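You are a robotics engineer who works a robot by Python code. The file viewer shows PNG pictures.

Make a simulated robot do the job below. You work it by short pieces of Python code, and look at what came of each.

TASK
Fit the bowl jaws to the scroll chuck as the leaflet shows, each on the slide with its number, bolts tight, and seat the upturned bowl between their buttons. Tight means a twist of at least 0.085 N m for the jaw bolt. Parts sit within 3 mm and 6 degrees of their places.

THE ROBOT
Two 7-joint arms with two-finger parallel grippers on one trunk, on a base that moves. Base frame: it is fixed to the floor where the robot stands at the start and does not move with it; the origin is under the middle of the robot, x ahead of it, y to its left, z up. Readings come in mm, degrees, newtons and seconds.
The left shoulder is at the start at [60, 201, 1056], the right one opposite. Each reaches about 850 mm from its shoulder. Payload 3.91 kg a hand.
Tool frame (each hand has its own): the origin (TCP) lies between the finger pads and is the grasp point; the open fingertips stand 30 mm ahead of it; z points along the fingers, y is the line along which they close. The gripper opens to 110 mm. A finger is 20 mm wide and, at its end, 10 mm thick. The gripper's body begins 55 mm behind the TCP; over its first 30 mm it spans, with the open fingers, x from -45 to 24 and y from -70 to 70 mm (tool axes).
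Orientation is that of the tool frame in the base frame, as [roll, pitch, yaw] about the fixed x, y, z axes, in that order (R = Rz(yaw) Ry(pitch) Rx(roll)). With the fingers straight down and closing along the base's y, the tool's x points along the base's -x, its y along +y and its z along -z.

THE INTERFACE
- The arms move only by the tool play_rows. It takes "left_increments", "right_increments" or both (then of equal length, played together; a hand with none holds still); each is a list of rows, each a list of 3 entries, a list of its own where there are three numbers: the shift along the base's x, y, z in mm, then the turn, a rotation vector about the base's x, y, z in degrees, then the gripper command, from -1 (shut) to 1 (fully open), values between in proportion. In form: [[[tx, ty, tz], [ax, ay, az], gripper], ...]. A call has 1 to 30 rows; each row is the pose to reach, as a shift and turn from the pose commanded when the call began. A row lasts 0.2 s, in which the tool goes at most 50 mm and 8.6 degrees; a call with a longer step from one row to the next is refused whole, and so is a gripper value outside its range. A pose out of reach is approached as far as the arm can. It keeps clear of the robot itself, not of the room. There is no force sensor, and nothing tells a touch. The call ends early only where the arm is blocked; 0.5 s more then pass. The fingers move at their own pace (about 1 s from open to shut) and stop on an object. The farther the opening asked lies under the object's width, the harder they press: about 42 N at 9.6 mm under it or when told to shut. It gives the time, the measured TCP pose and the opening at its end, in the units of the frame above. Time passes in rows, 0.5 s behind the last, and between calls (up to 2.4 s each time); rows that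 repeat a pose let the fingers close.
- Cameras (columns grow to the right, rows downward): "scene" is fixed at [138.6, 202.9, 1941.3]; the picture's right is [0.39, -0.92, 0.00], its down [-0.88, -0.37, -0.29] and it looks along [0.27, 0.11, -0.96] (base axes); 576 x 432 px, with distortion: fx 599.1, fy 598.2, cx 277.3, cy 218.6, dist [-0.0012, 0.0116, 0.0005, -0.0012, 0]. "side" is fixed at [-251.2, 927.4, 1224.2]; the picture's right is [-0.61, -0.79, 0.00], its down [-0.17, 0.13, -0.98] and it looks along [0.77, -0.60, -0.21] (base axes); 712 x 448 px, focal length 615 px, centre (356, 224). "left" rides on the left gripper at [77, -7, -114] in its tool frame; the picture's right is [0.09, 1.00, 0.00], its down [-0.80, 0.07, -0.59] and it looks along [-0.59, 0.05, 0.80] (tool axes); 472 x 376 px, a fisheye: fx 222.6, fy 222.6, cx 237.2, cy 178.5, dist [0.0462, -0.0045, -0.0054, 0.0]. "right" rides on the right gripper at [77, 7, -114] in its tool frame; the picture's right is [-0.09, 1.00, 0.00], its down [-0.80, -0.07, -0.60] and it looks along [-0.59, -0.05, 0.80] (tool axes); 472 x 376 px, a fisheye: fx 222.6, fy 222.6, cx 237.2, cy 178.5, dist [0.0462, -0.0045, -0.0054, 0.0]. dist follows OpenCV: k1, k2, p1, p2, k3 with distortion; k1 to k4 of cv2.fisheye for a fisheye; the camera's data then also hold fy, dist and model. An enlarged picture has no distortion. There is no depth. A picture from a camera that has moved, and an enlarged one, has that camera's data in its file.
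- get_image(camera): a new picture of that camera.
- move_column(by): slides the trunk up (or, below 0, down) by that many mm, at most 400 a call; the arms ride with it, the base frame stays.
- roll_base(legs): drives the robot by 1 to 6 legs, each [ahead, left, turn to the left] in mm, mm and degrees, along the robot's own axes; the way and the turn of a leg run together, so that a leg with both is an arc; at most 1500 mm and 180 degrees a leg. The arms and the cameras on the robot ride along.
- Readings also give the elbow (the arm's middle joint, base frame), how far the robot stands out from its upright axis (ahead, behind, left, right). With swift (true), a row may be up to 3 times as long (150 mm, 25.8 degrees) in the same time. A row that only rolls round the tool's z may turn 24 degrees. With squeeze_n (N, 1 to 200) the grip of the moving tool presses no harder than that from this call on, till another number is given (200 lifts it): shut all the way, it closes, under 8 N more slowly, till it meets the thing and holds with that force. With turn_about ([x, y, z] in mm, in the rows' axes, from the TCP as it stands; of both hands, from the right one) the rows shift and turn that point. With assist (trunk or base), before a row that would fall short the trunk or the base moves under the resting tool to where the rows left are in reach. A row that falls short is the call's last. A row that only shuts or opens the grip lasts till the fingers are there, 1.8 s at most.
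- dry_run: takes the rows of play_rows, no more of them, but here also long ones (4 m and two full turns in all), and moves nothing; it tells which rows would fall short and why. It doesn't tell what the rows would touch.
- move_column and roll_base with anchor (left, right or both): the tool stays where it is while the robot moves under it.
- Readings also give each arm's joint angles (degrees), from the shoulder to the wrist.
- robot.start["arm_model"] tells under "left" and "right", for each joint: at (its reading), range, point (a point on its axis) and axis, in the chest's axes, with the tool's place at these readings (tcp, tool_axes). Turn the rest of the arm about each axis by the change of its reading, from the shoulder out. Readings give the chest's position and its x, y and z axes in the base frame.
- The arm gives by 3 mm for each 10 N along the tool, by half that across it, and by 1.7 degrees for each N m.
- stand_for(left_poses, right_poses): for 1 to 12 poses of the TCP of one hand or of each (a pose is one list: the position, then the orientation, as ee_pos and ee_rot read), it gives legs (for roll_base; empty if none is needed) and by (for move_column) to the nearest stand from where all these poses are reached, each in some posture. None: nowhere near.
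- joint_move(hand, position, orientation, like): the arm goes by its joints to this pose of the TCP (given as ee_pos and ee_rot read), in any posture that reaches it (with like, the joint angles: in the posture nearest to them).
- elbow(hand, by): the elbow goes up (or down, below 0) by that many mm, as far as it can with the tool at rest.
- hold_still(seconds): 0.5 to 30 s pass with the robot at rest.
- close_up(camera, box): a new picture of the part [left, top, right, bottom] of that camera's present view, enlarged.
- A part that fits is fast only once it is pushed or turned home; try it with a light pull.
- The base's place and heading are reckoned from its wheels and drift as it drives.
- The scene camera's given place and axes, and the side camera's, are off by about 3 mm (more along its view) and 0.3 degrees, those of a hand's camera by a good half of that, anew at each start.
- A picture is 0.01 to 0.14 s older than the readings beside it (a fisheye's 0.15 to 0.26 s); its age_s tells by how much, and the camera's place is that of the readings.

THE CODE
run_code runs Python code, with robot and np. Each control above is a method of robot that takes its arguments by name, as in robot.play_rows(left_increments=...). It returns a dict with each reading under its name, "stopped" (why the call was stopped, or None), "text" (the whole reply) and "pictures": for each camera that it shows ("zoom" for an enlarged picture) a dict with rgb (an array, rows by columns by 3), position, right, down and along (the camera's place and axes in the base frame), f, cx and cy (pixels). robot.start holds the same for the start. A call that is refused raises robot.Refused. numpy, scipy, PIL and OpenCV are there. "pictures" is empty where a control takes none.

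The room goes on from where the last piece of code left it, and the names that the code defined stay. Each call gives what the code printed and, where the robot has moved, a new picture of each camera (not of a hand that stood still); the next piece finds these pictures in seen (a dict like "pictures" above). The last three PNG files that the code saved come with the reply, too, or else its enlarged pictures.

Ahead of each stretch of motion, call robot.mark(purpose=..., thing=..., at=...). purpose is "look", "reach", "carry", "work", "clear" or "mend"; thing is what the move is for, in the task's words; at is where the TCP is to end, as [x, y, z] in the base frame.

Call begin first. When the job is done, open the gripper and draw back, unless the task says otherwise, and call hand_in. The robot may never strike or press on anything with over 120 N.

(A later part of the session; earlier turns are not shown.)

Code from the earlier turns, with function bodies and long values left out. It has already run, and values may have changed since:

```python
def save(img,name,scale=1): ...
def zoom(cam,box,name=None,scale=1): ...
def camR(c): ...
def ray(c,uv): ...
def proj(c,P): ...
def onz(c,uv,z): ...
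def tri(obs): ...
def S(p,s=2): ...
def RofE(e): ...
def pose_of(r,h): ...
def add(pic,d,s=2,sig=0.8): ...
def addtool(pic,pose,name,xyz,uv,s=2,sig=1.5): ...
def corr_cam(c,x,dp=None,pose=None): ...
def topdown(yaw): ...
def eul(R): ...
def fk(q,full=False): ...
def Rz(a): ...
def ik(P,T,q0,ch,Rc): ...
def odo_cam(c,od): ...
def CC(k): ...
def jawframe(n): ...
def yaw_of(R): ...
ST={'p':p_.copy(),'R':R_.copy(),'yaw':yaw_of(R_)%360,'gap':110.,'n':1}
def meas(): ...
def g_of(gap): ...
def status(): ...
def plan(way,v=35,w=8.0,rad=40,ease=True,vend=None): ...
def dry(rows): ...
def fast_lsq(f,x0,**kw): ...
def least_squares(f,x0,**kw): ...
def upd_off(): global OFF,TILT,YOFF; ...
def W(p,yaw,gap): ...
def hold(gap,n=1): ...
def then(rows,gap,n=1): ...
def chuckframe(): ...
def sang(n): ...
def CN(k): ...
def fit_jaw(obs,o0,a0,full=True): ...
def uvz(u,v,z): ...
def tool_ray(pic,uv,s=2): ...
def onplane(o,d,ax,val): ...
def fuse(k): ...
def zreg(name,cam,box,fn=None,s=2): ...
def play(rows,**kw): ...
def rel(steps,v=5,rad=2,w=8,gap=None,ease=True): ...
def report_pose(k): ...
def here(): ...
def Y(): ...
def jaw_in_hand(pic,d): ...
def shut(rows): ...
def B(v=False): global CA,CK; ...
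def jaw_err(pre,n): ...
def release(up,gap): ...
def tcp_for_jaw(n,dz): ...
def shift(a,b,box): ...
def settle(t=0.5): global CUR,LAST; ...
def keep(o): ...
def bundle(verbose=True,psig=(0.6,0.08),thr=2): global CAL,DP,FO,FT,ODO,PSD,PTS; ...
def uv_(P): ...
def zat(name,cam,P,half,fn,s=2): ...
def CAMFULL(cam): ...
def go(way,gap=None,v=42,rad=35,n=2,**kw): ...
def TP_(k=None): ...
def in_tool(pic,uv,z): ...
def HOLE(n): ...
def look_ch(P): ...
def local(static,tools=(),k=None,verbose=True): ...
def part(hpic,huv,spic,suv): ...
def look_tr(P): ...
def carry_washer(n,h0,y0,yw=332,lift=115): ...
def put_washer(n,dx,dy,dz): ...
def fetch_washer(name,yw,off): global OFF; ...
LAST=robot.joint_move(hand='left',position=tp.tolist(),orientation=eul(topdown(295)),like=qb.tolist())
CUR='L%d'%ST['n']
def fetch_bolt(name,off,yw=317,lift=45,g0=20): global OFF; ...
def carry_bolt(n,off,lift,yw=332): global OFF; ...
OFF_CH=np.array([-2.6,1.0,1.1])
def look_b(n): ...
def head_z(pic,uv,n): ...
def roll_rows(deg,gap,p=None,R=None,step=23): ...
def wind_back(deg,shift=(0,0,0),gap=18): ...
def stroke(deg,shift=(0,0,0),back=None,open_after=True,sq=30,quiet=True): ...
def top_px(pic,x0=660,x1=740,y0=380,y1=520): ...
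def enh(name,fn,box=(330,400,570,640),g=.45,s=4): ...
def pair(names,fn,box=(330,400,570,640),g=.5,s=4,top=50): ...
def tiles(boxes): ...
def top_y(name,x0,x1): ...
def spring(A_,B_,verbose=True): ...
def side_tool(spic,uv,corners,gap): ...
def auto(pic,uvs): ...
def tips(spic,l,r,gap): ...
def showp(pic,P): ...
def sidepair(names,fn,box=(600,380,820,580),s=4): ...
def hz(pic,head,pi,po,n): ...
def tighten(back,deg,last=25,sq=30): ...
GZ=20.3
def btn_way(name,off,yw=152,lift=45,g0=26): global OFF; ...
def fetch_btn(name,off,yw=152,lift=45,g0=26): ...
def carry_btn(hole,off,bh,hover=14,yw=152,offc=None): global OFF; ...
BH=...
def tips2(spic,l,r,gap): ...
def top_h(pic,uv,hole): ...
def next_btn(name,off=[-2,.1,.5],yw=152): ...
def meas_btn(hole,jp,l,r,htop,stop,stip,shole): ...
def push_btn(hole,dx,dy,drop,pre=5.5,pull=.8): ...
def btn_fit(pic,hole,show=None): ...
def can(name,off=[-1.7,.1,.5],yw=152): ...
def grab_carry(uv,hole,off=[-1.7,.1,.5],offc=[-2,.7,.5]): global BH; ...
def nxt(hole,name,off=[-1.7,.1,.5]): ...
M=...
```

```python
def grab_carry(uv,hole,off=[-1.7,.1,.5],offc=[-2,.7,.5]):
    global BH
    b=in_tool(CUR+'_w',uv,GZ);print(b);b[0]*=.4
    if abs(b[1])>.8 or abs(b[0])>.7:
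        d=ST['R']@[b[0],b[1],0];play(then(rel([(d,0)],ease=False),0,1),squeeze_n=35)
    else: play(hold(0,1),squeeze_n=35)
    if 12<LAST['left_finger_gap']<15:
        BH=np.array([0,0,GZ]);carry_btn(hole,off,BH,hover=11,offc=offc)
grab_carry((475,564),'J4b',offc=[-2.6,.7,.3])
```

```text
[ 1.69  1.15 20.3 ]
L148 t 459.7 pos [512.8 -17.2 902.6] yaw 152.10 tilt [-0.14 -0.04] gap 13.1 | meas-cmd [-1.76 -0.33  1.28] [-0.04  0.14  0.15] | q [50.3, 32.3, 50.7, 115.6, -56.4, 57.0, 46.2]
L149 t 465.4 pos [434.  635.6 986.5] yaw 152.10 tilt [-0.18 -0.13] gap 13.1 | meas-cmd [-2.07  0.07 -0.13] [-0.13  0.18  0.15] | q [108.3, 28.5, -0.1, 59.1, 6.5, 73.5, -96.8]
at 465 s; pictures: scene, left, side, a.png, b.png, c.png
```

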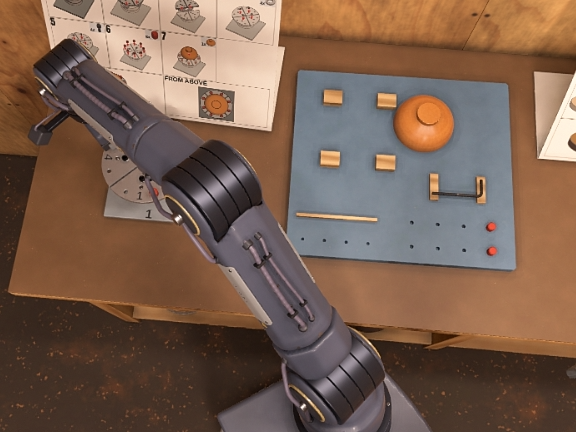

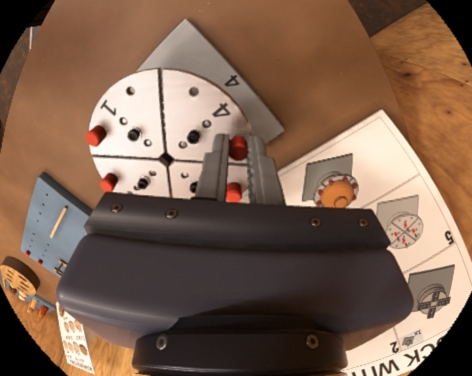

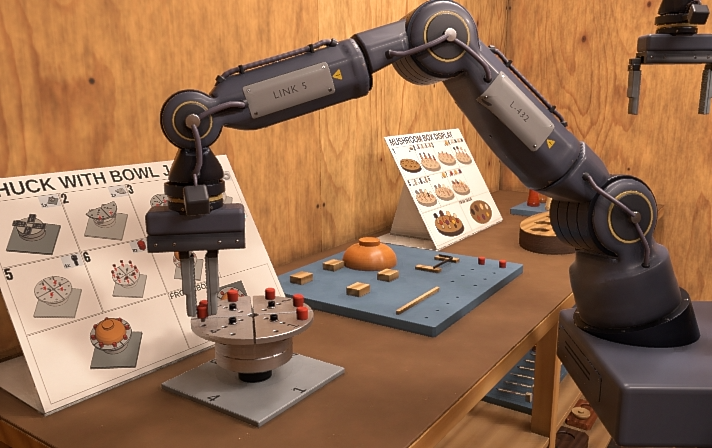

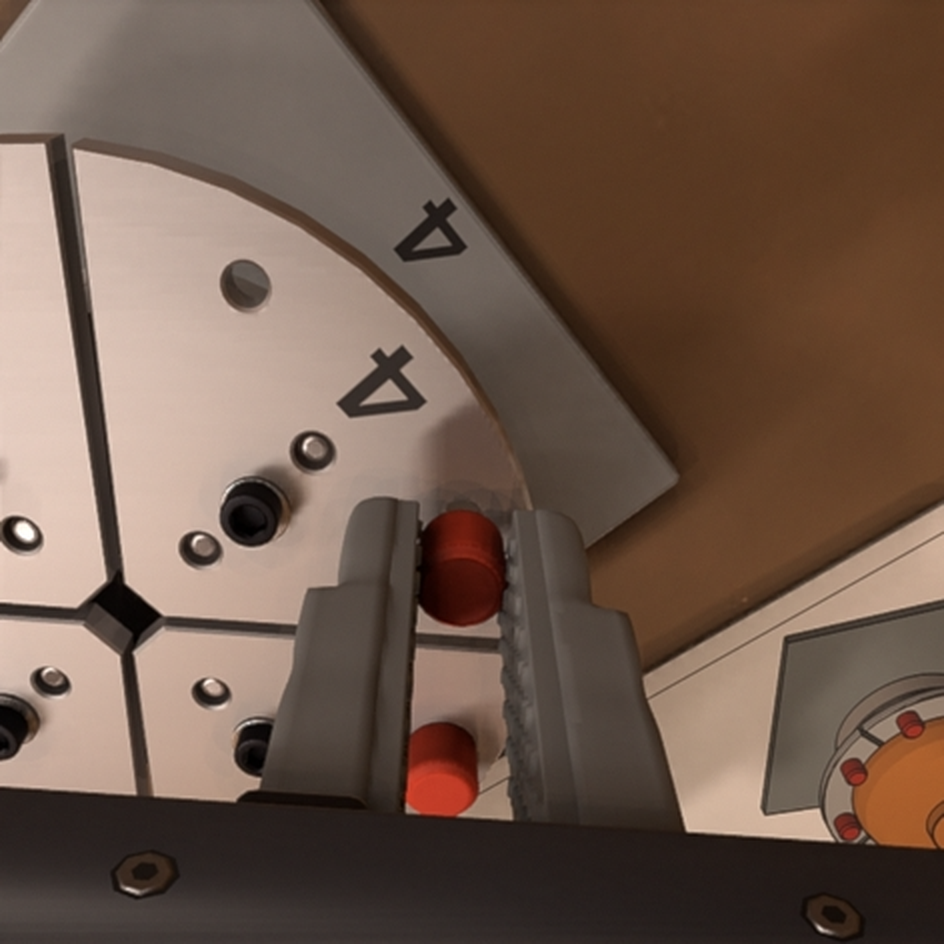

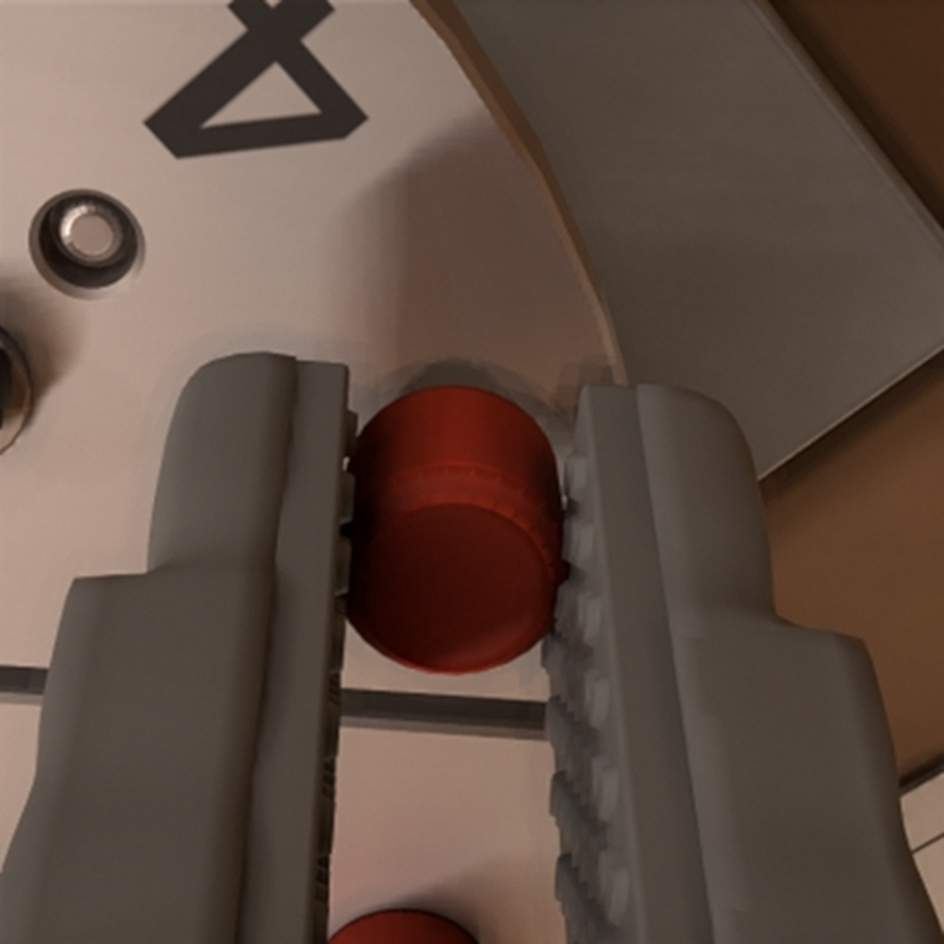

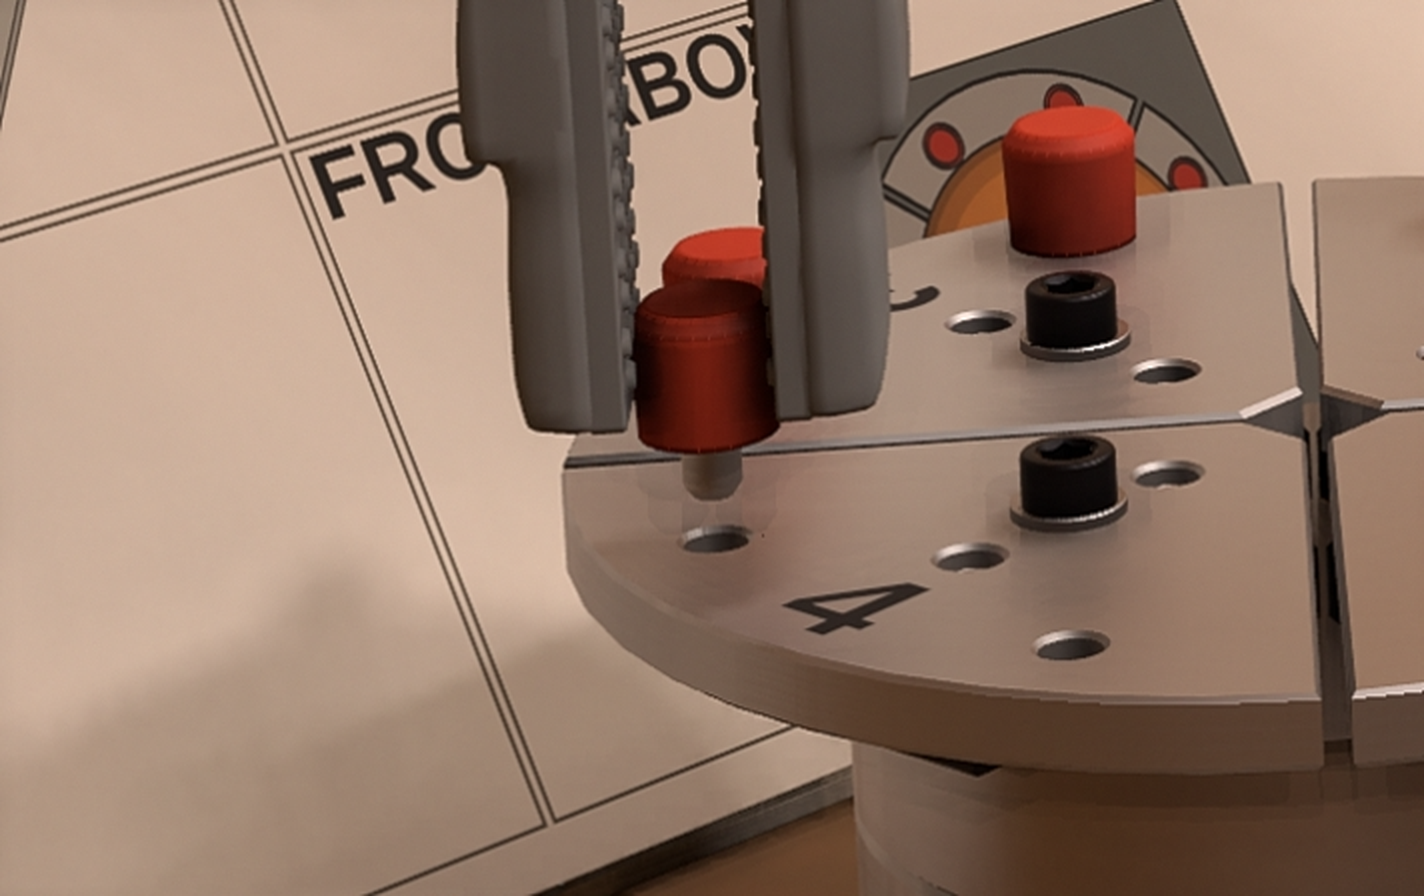

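```python
M=meas_btn('J4b',[(245,285),(313,451),(200,549),(211,692),(50,681)],(628,431),(779,420),(453,586),(701,298),(713,494),(714,539))
if np.hypot(M[0],M[1])<2 and 9<M[2]<13:
    push_btn('J4b',*M); btn_fit('sd_'+CUR,'J4b')
```

```text
['J4a', 'J4o', 'J4i', 'J3i', 'J2i']
pose fit max px 0.805618951956319 [-1.02  0.14  0.73  0.   -0.03 -0.01]
L149 true [433.46 636.29 987.14] true-cmd [-2.61  0.76  0.51] true-ee [-0.54  0.69  0.64]
part [433.1  636.41 967.43] miss [0.08, 0.08] in tool [ 0.36 -0.01 19.71]
tip px [713.81 493.24] (713, 494) hole px [715.96 537.91] (714, 539) straight [-0.42  0.13  5.  ] -> tip-hole [-0.5   0.04  5.  ] drop 11.95
L150 t 467.7 pos [433.3 636.2 975.8] yaw 152.10 tilt [-0.45 -0.21] gap 13.1 | meas-cmd [-3.27  0.7   0.32] [-0.21  0.45  0.15] | q [108.0, 29.3, -0.3, 59.8, 6.4, 72.1, -96.7]
expected top px [708.41 408.41]
J4b (np.float64(6.45), array([15., 15., 16., 10.,  2.,  2., 29., 42., 42., 42., 42., 43., 44.], dtype=float32))
J4b (np.float64(6.43), array([13., 13., 13., 14., 10.,  2.,  0., 15., 14., 12., 11., 11., 11.], dtype=float32))
at 468 s; pictures: scene, left, side, b.png
```

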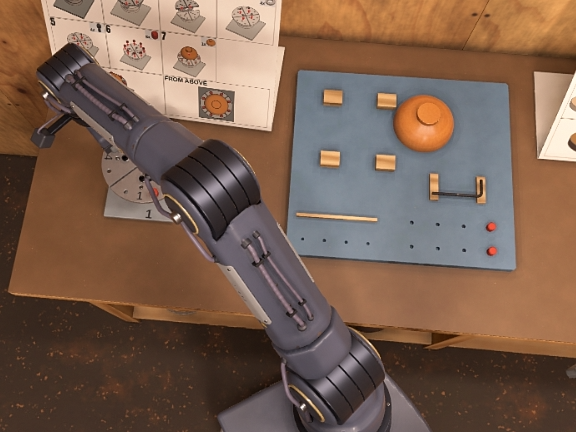

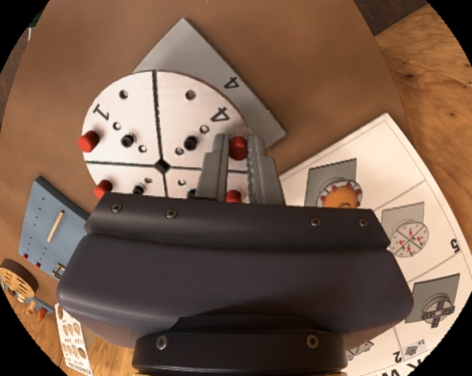

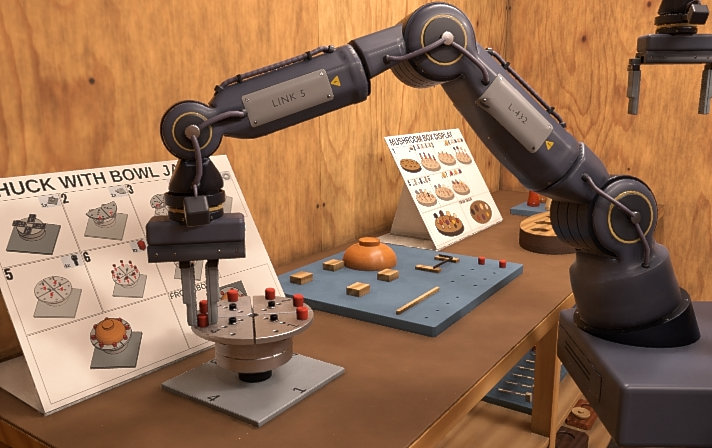

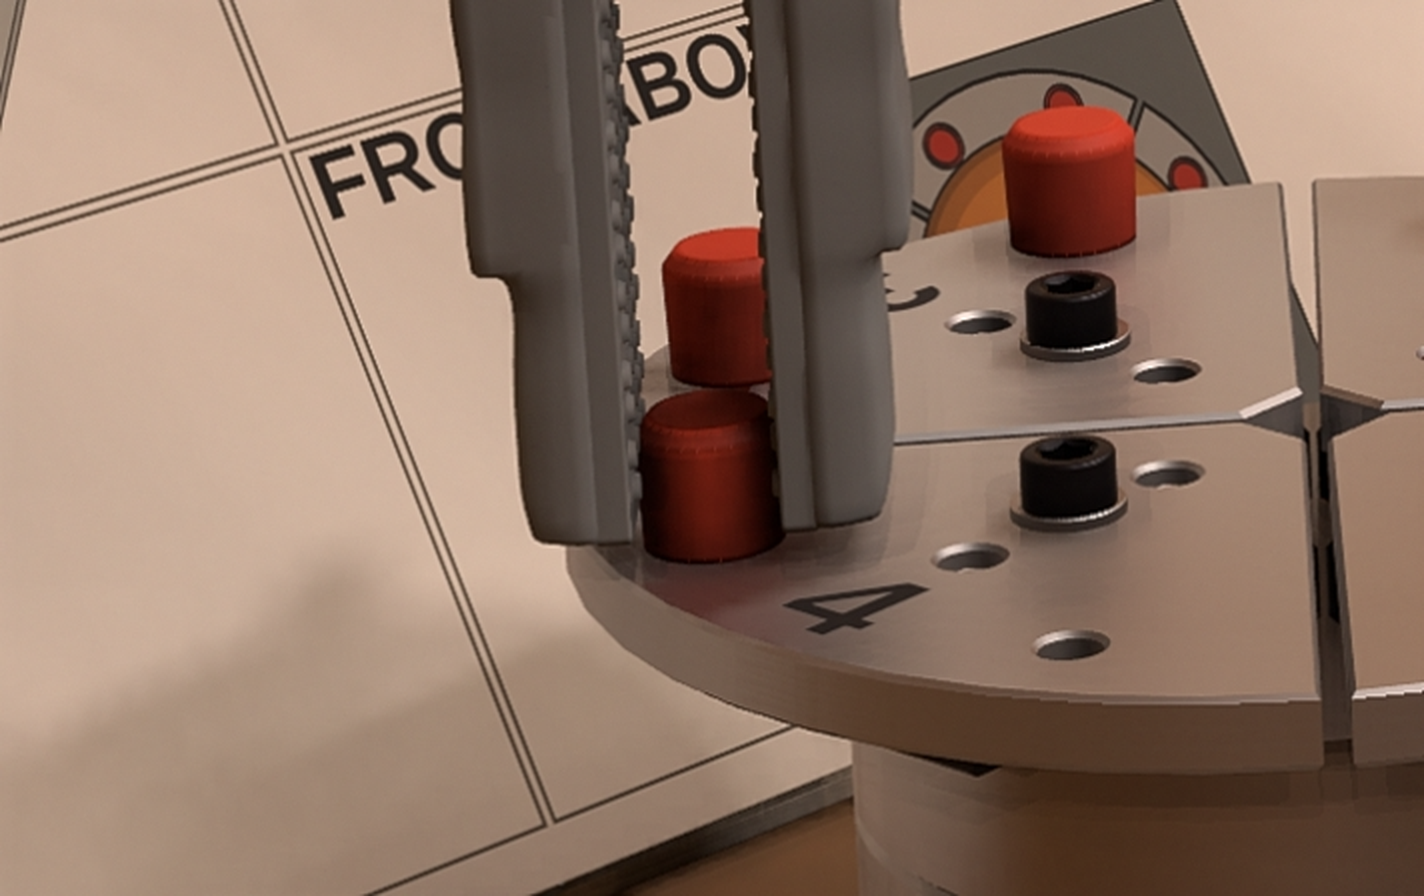

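```python
nxt('J4b','k4',off=[-1.7,-.5,.5])
```

```text
k4 every row is in reach
J4b (np.float64(6.45), array([18., 18., 18., 11.,  1.,  2., 30., 45., 46., 45., 44., 46., 47.], dtype=float32))
J4b (np.float64(6.43), array([11., 10., 11., 12.,  8.,  0.,  0., 36., 40., 31., 30., 30., 29.], dtype=float32))
L152 t 474.0 pos [571.2 -47.2 901.7] yaw 152.10 tilt [-0.04  0.14] gap 26.3 | meas-cmd [-2.01  1.39  0.36] [0.14 0.04 0.15] | q [40.0, 36.8, 40.8, 101.5, -52.2, 59.8, 38.8]
at 474 s; pictures: scene, left, side, c.png, a.png
```

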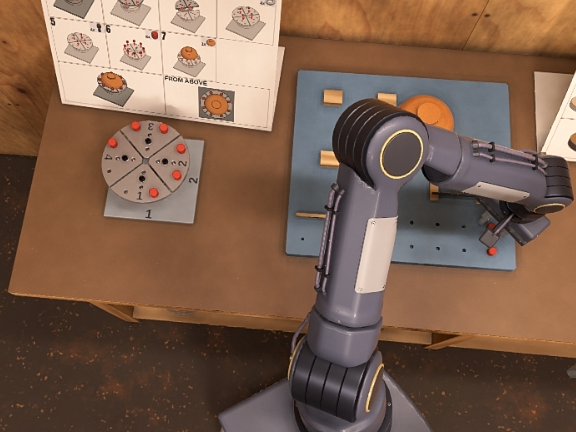

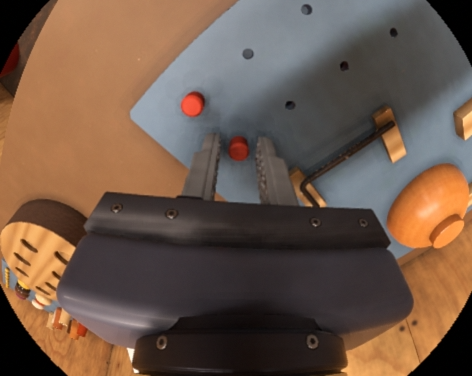

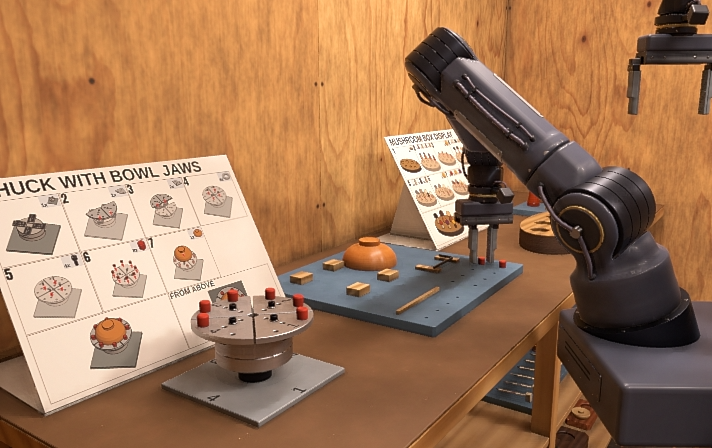

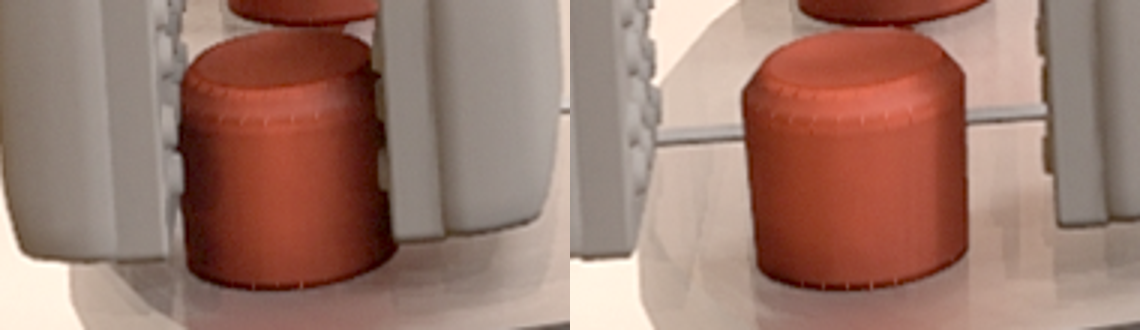

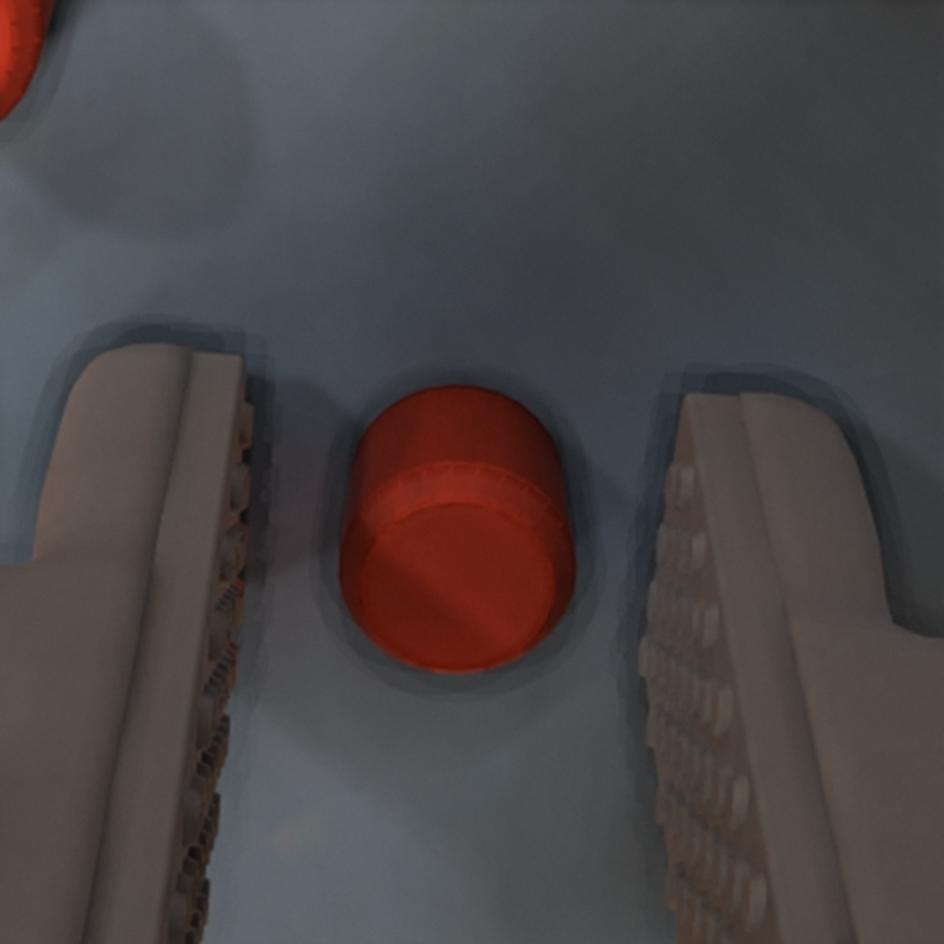

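```python
zreg(CUR+'_bowl','left',[372,155,472,255],'d.png');BOWLPIC=CUR+'_bowl'
grab_carry((457,585),'J1b',off=[-1.7,-.5,.5],offc=[-2.8,.6,.6])
```

```text
[ 0.11  0.18 20.3 ]
L153 t 475.0 pos [570.6 -49.6 902.3] yaw 152.00 tilt [-0.26  0.14] gap 13.0 | meas-cmd [-2.61 -1.01  0.96] [0.14 0.26 0.05] | q [40.0, 36.8, 40.9, 101.4, -52.0, 60.0, 38.7]
L154 t 480.5 pos [361.1 575.3 987.3] yaw 152.00 tilt [-0.18  0.09] gap 13.0 | meas-cmd [-3.02 -0.34  0.96] [0.09 0.18 0.05] | q [101.4, 15.9, -16.9, 83.3, 15.0, 63.9, -109.0]
at 481 s; pictures: scene, left, side, a.png, b.png, c.png
```

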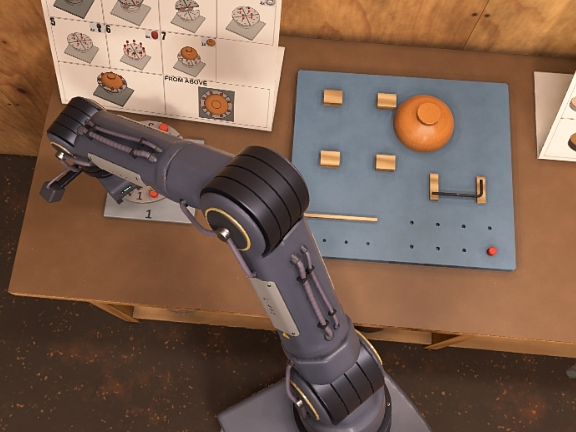

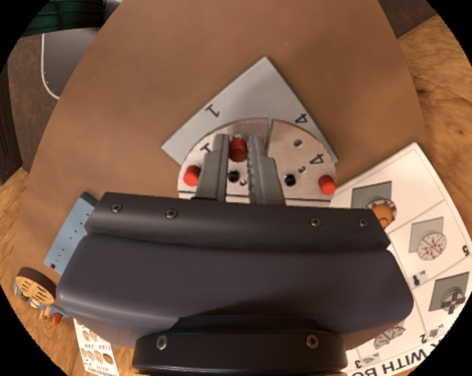

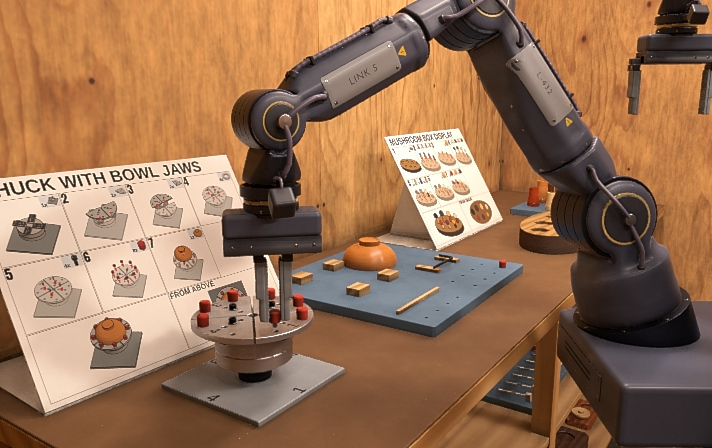

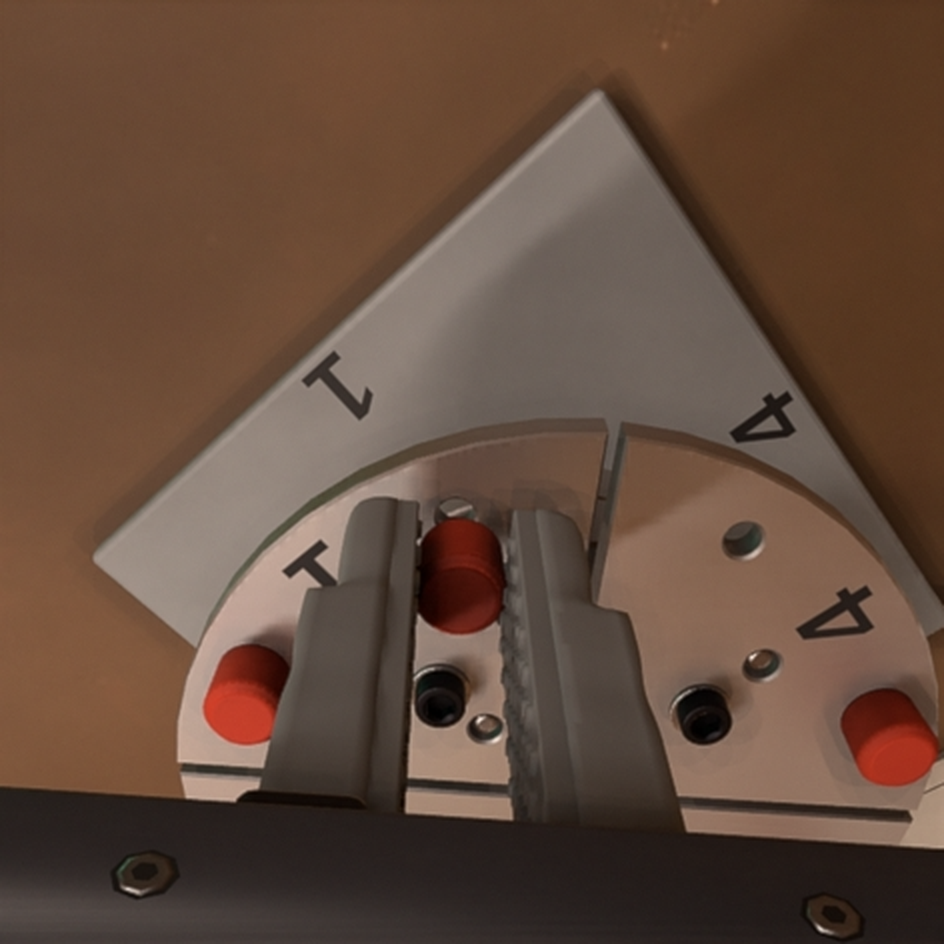

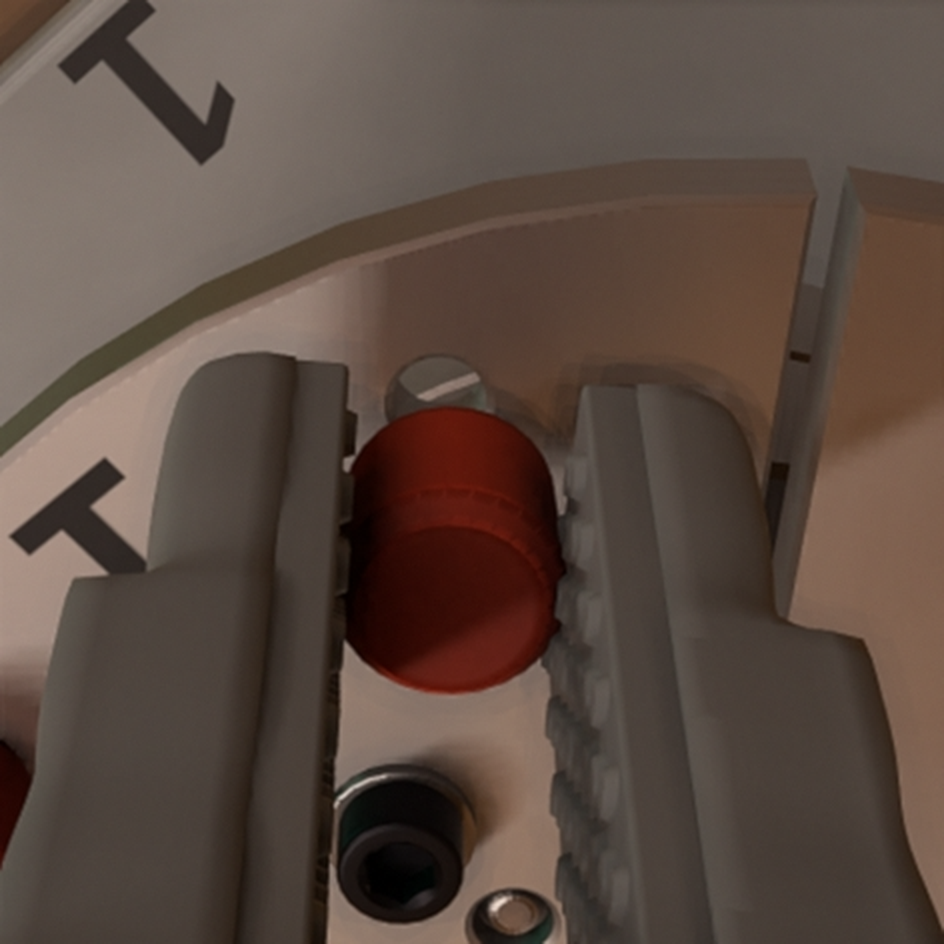

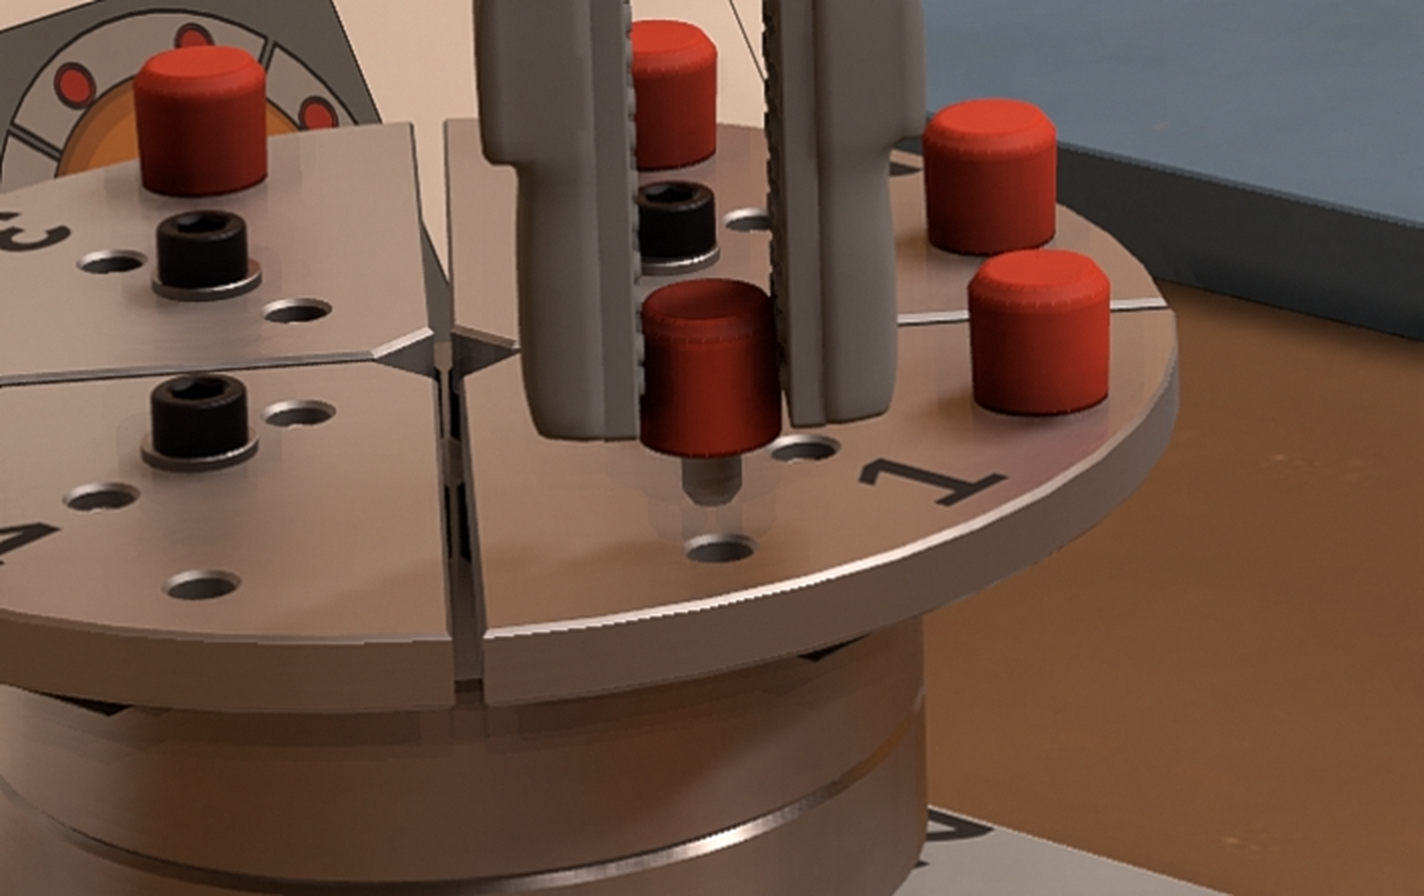

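```python
M=meas_btn('J1b',[(743,540),(762,664),(486,728)],(640,439),(793,426),(452,607),(708,299),(711,499),(720,548))
print('hole in hand picture',showp(CUR+'_w',PTS['J1b']))
if np.hypot(M[0],M[1])<2.5 and 9<M[2]<13:
    push_btn('J1b',*M); btn_fit('sd_'+CUR,'J1b')
```

```text
['J4a', 'J4o', 'J1i']
pose fit max px 0.9224374786341514 [-0.22  0.99 -0.22  0.08 -0.12  0.09]
L154 true [361.57 576.72 987.43] true-cmd [-2.55  1.08  1.1 ] true-ee [0.47 1.42 0.13]
part [362.83 575.94 967.1 ] miss [0.16, 0.16] in tool [-1.49 -0.14 20.33]
tip px [712.52 498.42] (711, 499) hole px [719.51 547.55] (720, 548) straight [ 1.52 -0.27  4.66] -> tip-hole [ 1.65 -0.11  4.66] drop 11.61
hole in hand picture [443.16 402.42]
L155 t 482.8 pos [360.3 576.9 975.7] yaw 152.00 tilt [-0. -0.] gap 13.0 | meas-cmd [-2.17  1.15  0.18] [-0.    0.    0.05] | q [101.6, 16.9, -16.8, 84.1, 15.5, 62.5, -109.6]
expected top px [715.25 414.98]
J1b (np.float64(5.97), array([ 1.,  9., 24., 26., 26., 26., 32., 37., 40., 42., 43., 45., 45.], dtype=float32))
J1b (np.float64(6.18), array([ 6.,  6.,  6.,  3.,  0., 25., 37., 30., 29., 29., 26., 24., 20.], dtype=float32))
at 483 s; pictures: scene, left, side, b.png
```

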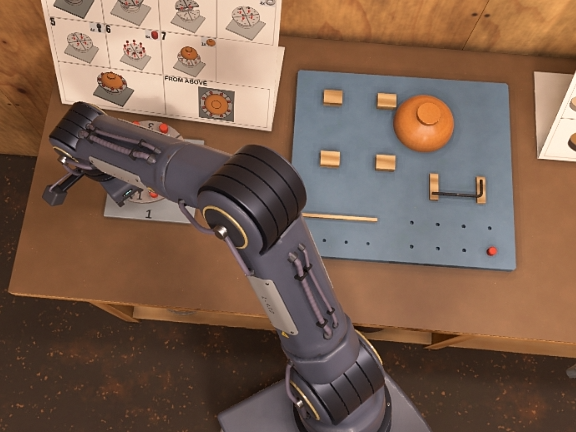

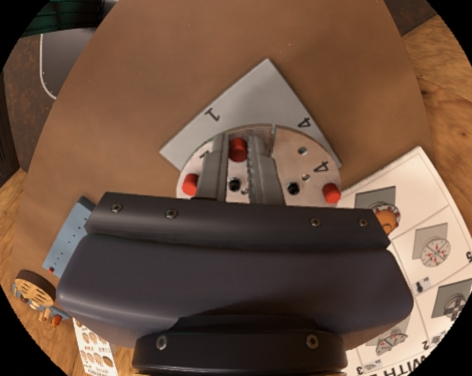

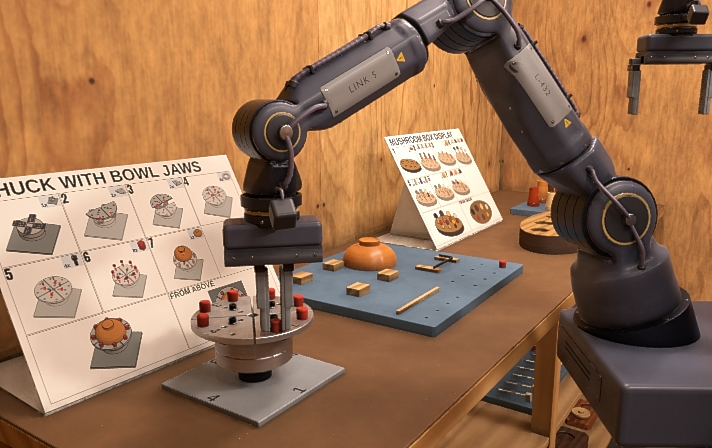

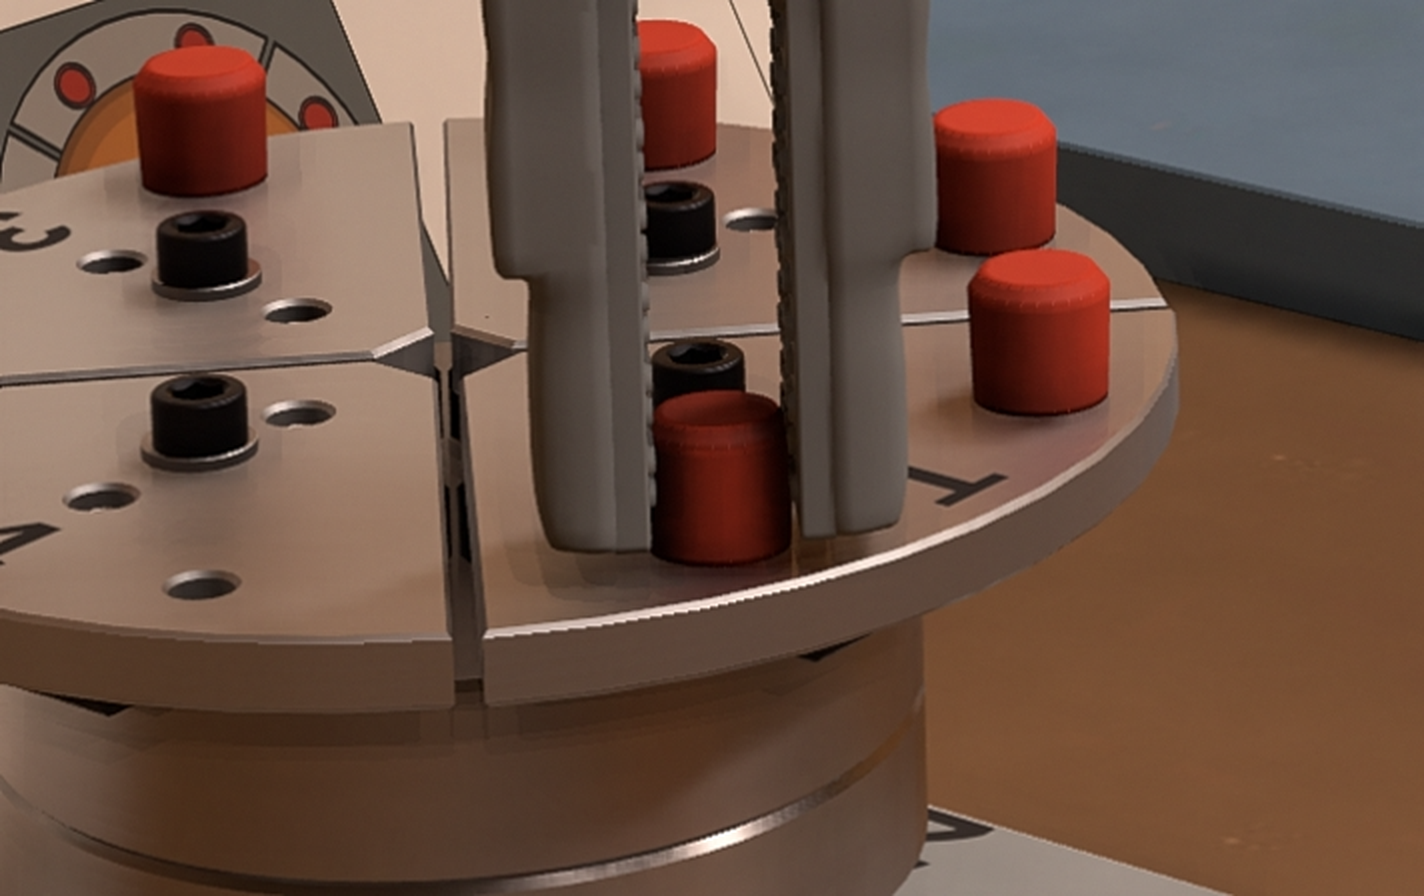

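```python
prev=CUR
robot.mark(purpose="work",thing="button",at=(ST['p']+OFF_CH).tolist())
d=ST['R']@[.8,0,0]
rows=rel([(d+[0,0,-1.5],0),(d+[0,0,-9.5],0)],v=4,rad=.8,gap=0)
play(then(rows,0,2))
zat('sd_'+CUR,'side',PTS['J1b']+[0,0,10],59,'b.png');btn_fit('sd_'+CUR,'J1b')
sidepair(['sd_'+prev,'sd_'+CUR],'c.png',box=(520,370,900,590),s=3)
```

```text
L156 t 484.3 pos [359.3 576.  975.1] yaw 152.10 tilt [0.19 0.35] gap 13.1 | meas-cmd [-2.47 -0.13  9.08] [ 0.35 -0.19  0.15] | q [101.7, 17.0, -16.8, 84.3, 15.9, 61.8, -110.0]
J1b (np.float64(5.97), array([17., 13.,  6.,  0.,  8., 32., 45., 43., 42., 40., 42., 44., 46.], dtype=float32))
J1b (np.float64(6.18), array([ 7.,  7.,  7.,  6.,  6.,  3.,  2., 30., 40., 33., 32., 32., 28.], dtype=float32))
at 484 s; pictures: scene, side, b.png, c.png
```

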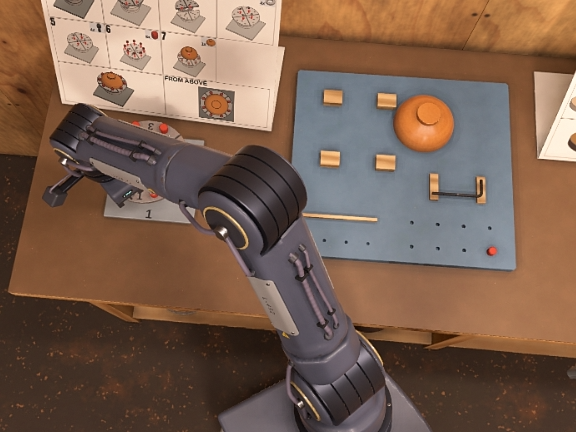

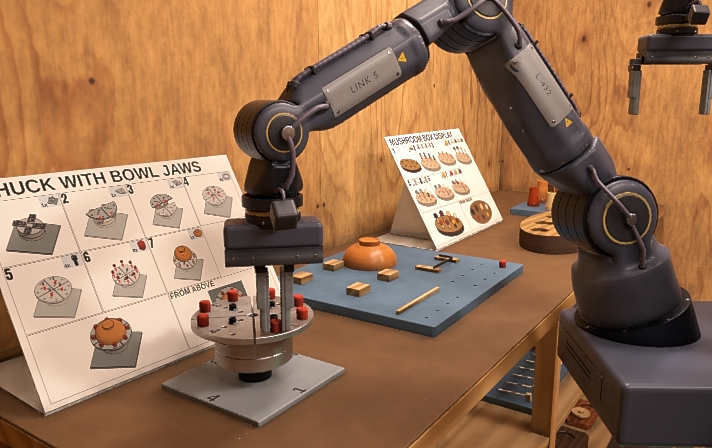

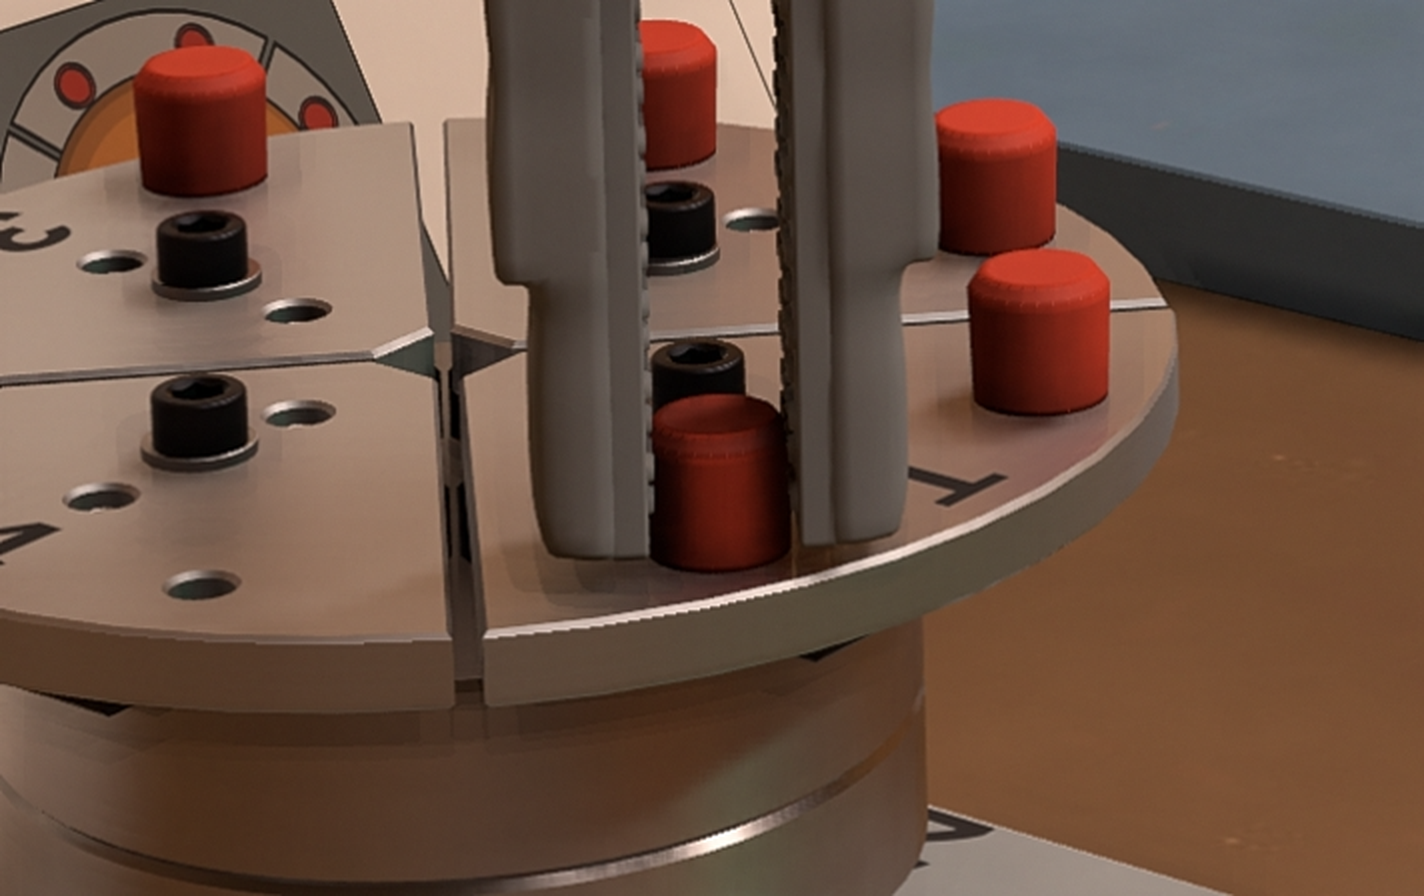

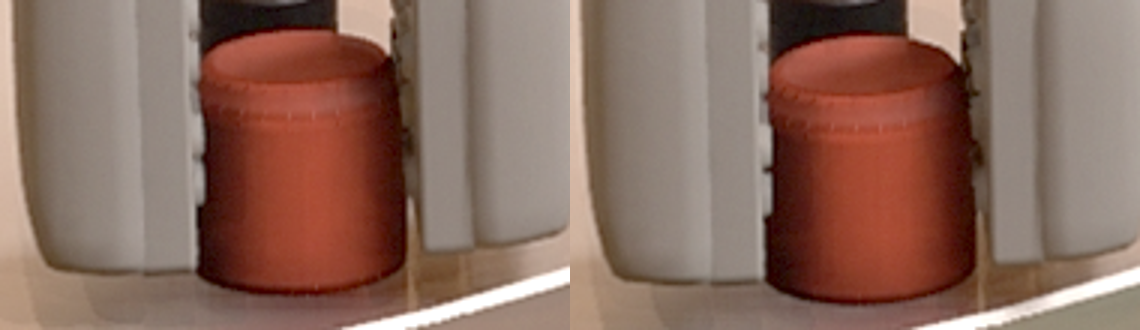

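```python
prev=CUR
robot.mark(purpose="clear",thing="button",at=(ST['p']+OFF_CH+[0,0,8]).tolist())
rows=rel([((0,0,7.3),0)],v=4,gap=0,ease=False)
play(then(then(rows,0,1),26,1))
zat('sd_'+CUR,'side',PTS['J1b']+[0,0,10],59,'b.png');btn_fit('sd_'+CUR,'J1b')
sidepair(['sd_L155','sd_'+prev,'sd_'+CUR],'c.png',box=(580,370,860,590),s=3)
```

```text
L157 t 485.6 pos [359.4 575.3 973.3] yaw 152.10 tilt [-0. -0.] gap 26.2 | meas-cmd [-2.37 -0.83 -0.02] [-0.    0.    0.15] | q [101.7, 17.1, -16.9, 84.3, 15.8, 62.1, -109.9]
J1b (np.float64(5.97), array([17., 17., 13.,  5.,  4., 32., 53., 50., 48., 46., 46., 48., 49.], dtype=float32))
J1b (np.float64(6.18), array([ 6.,  6.,  6.,  6.,  4.,  0., 12., 43., 49., 43., 42., 42., 41.], dtype=float32))
at 486 s; pictures: scene, left, side, b.png, c.png
```

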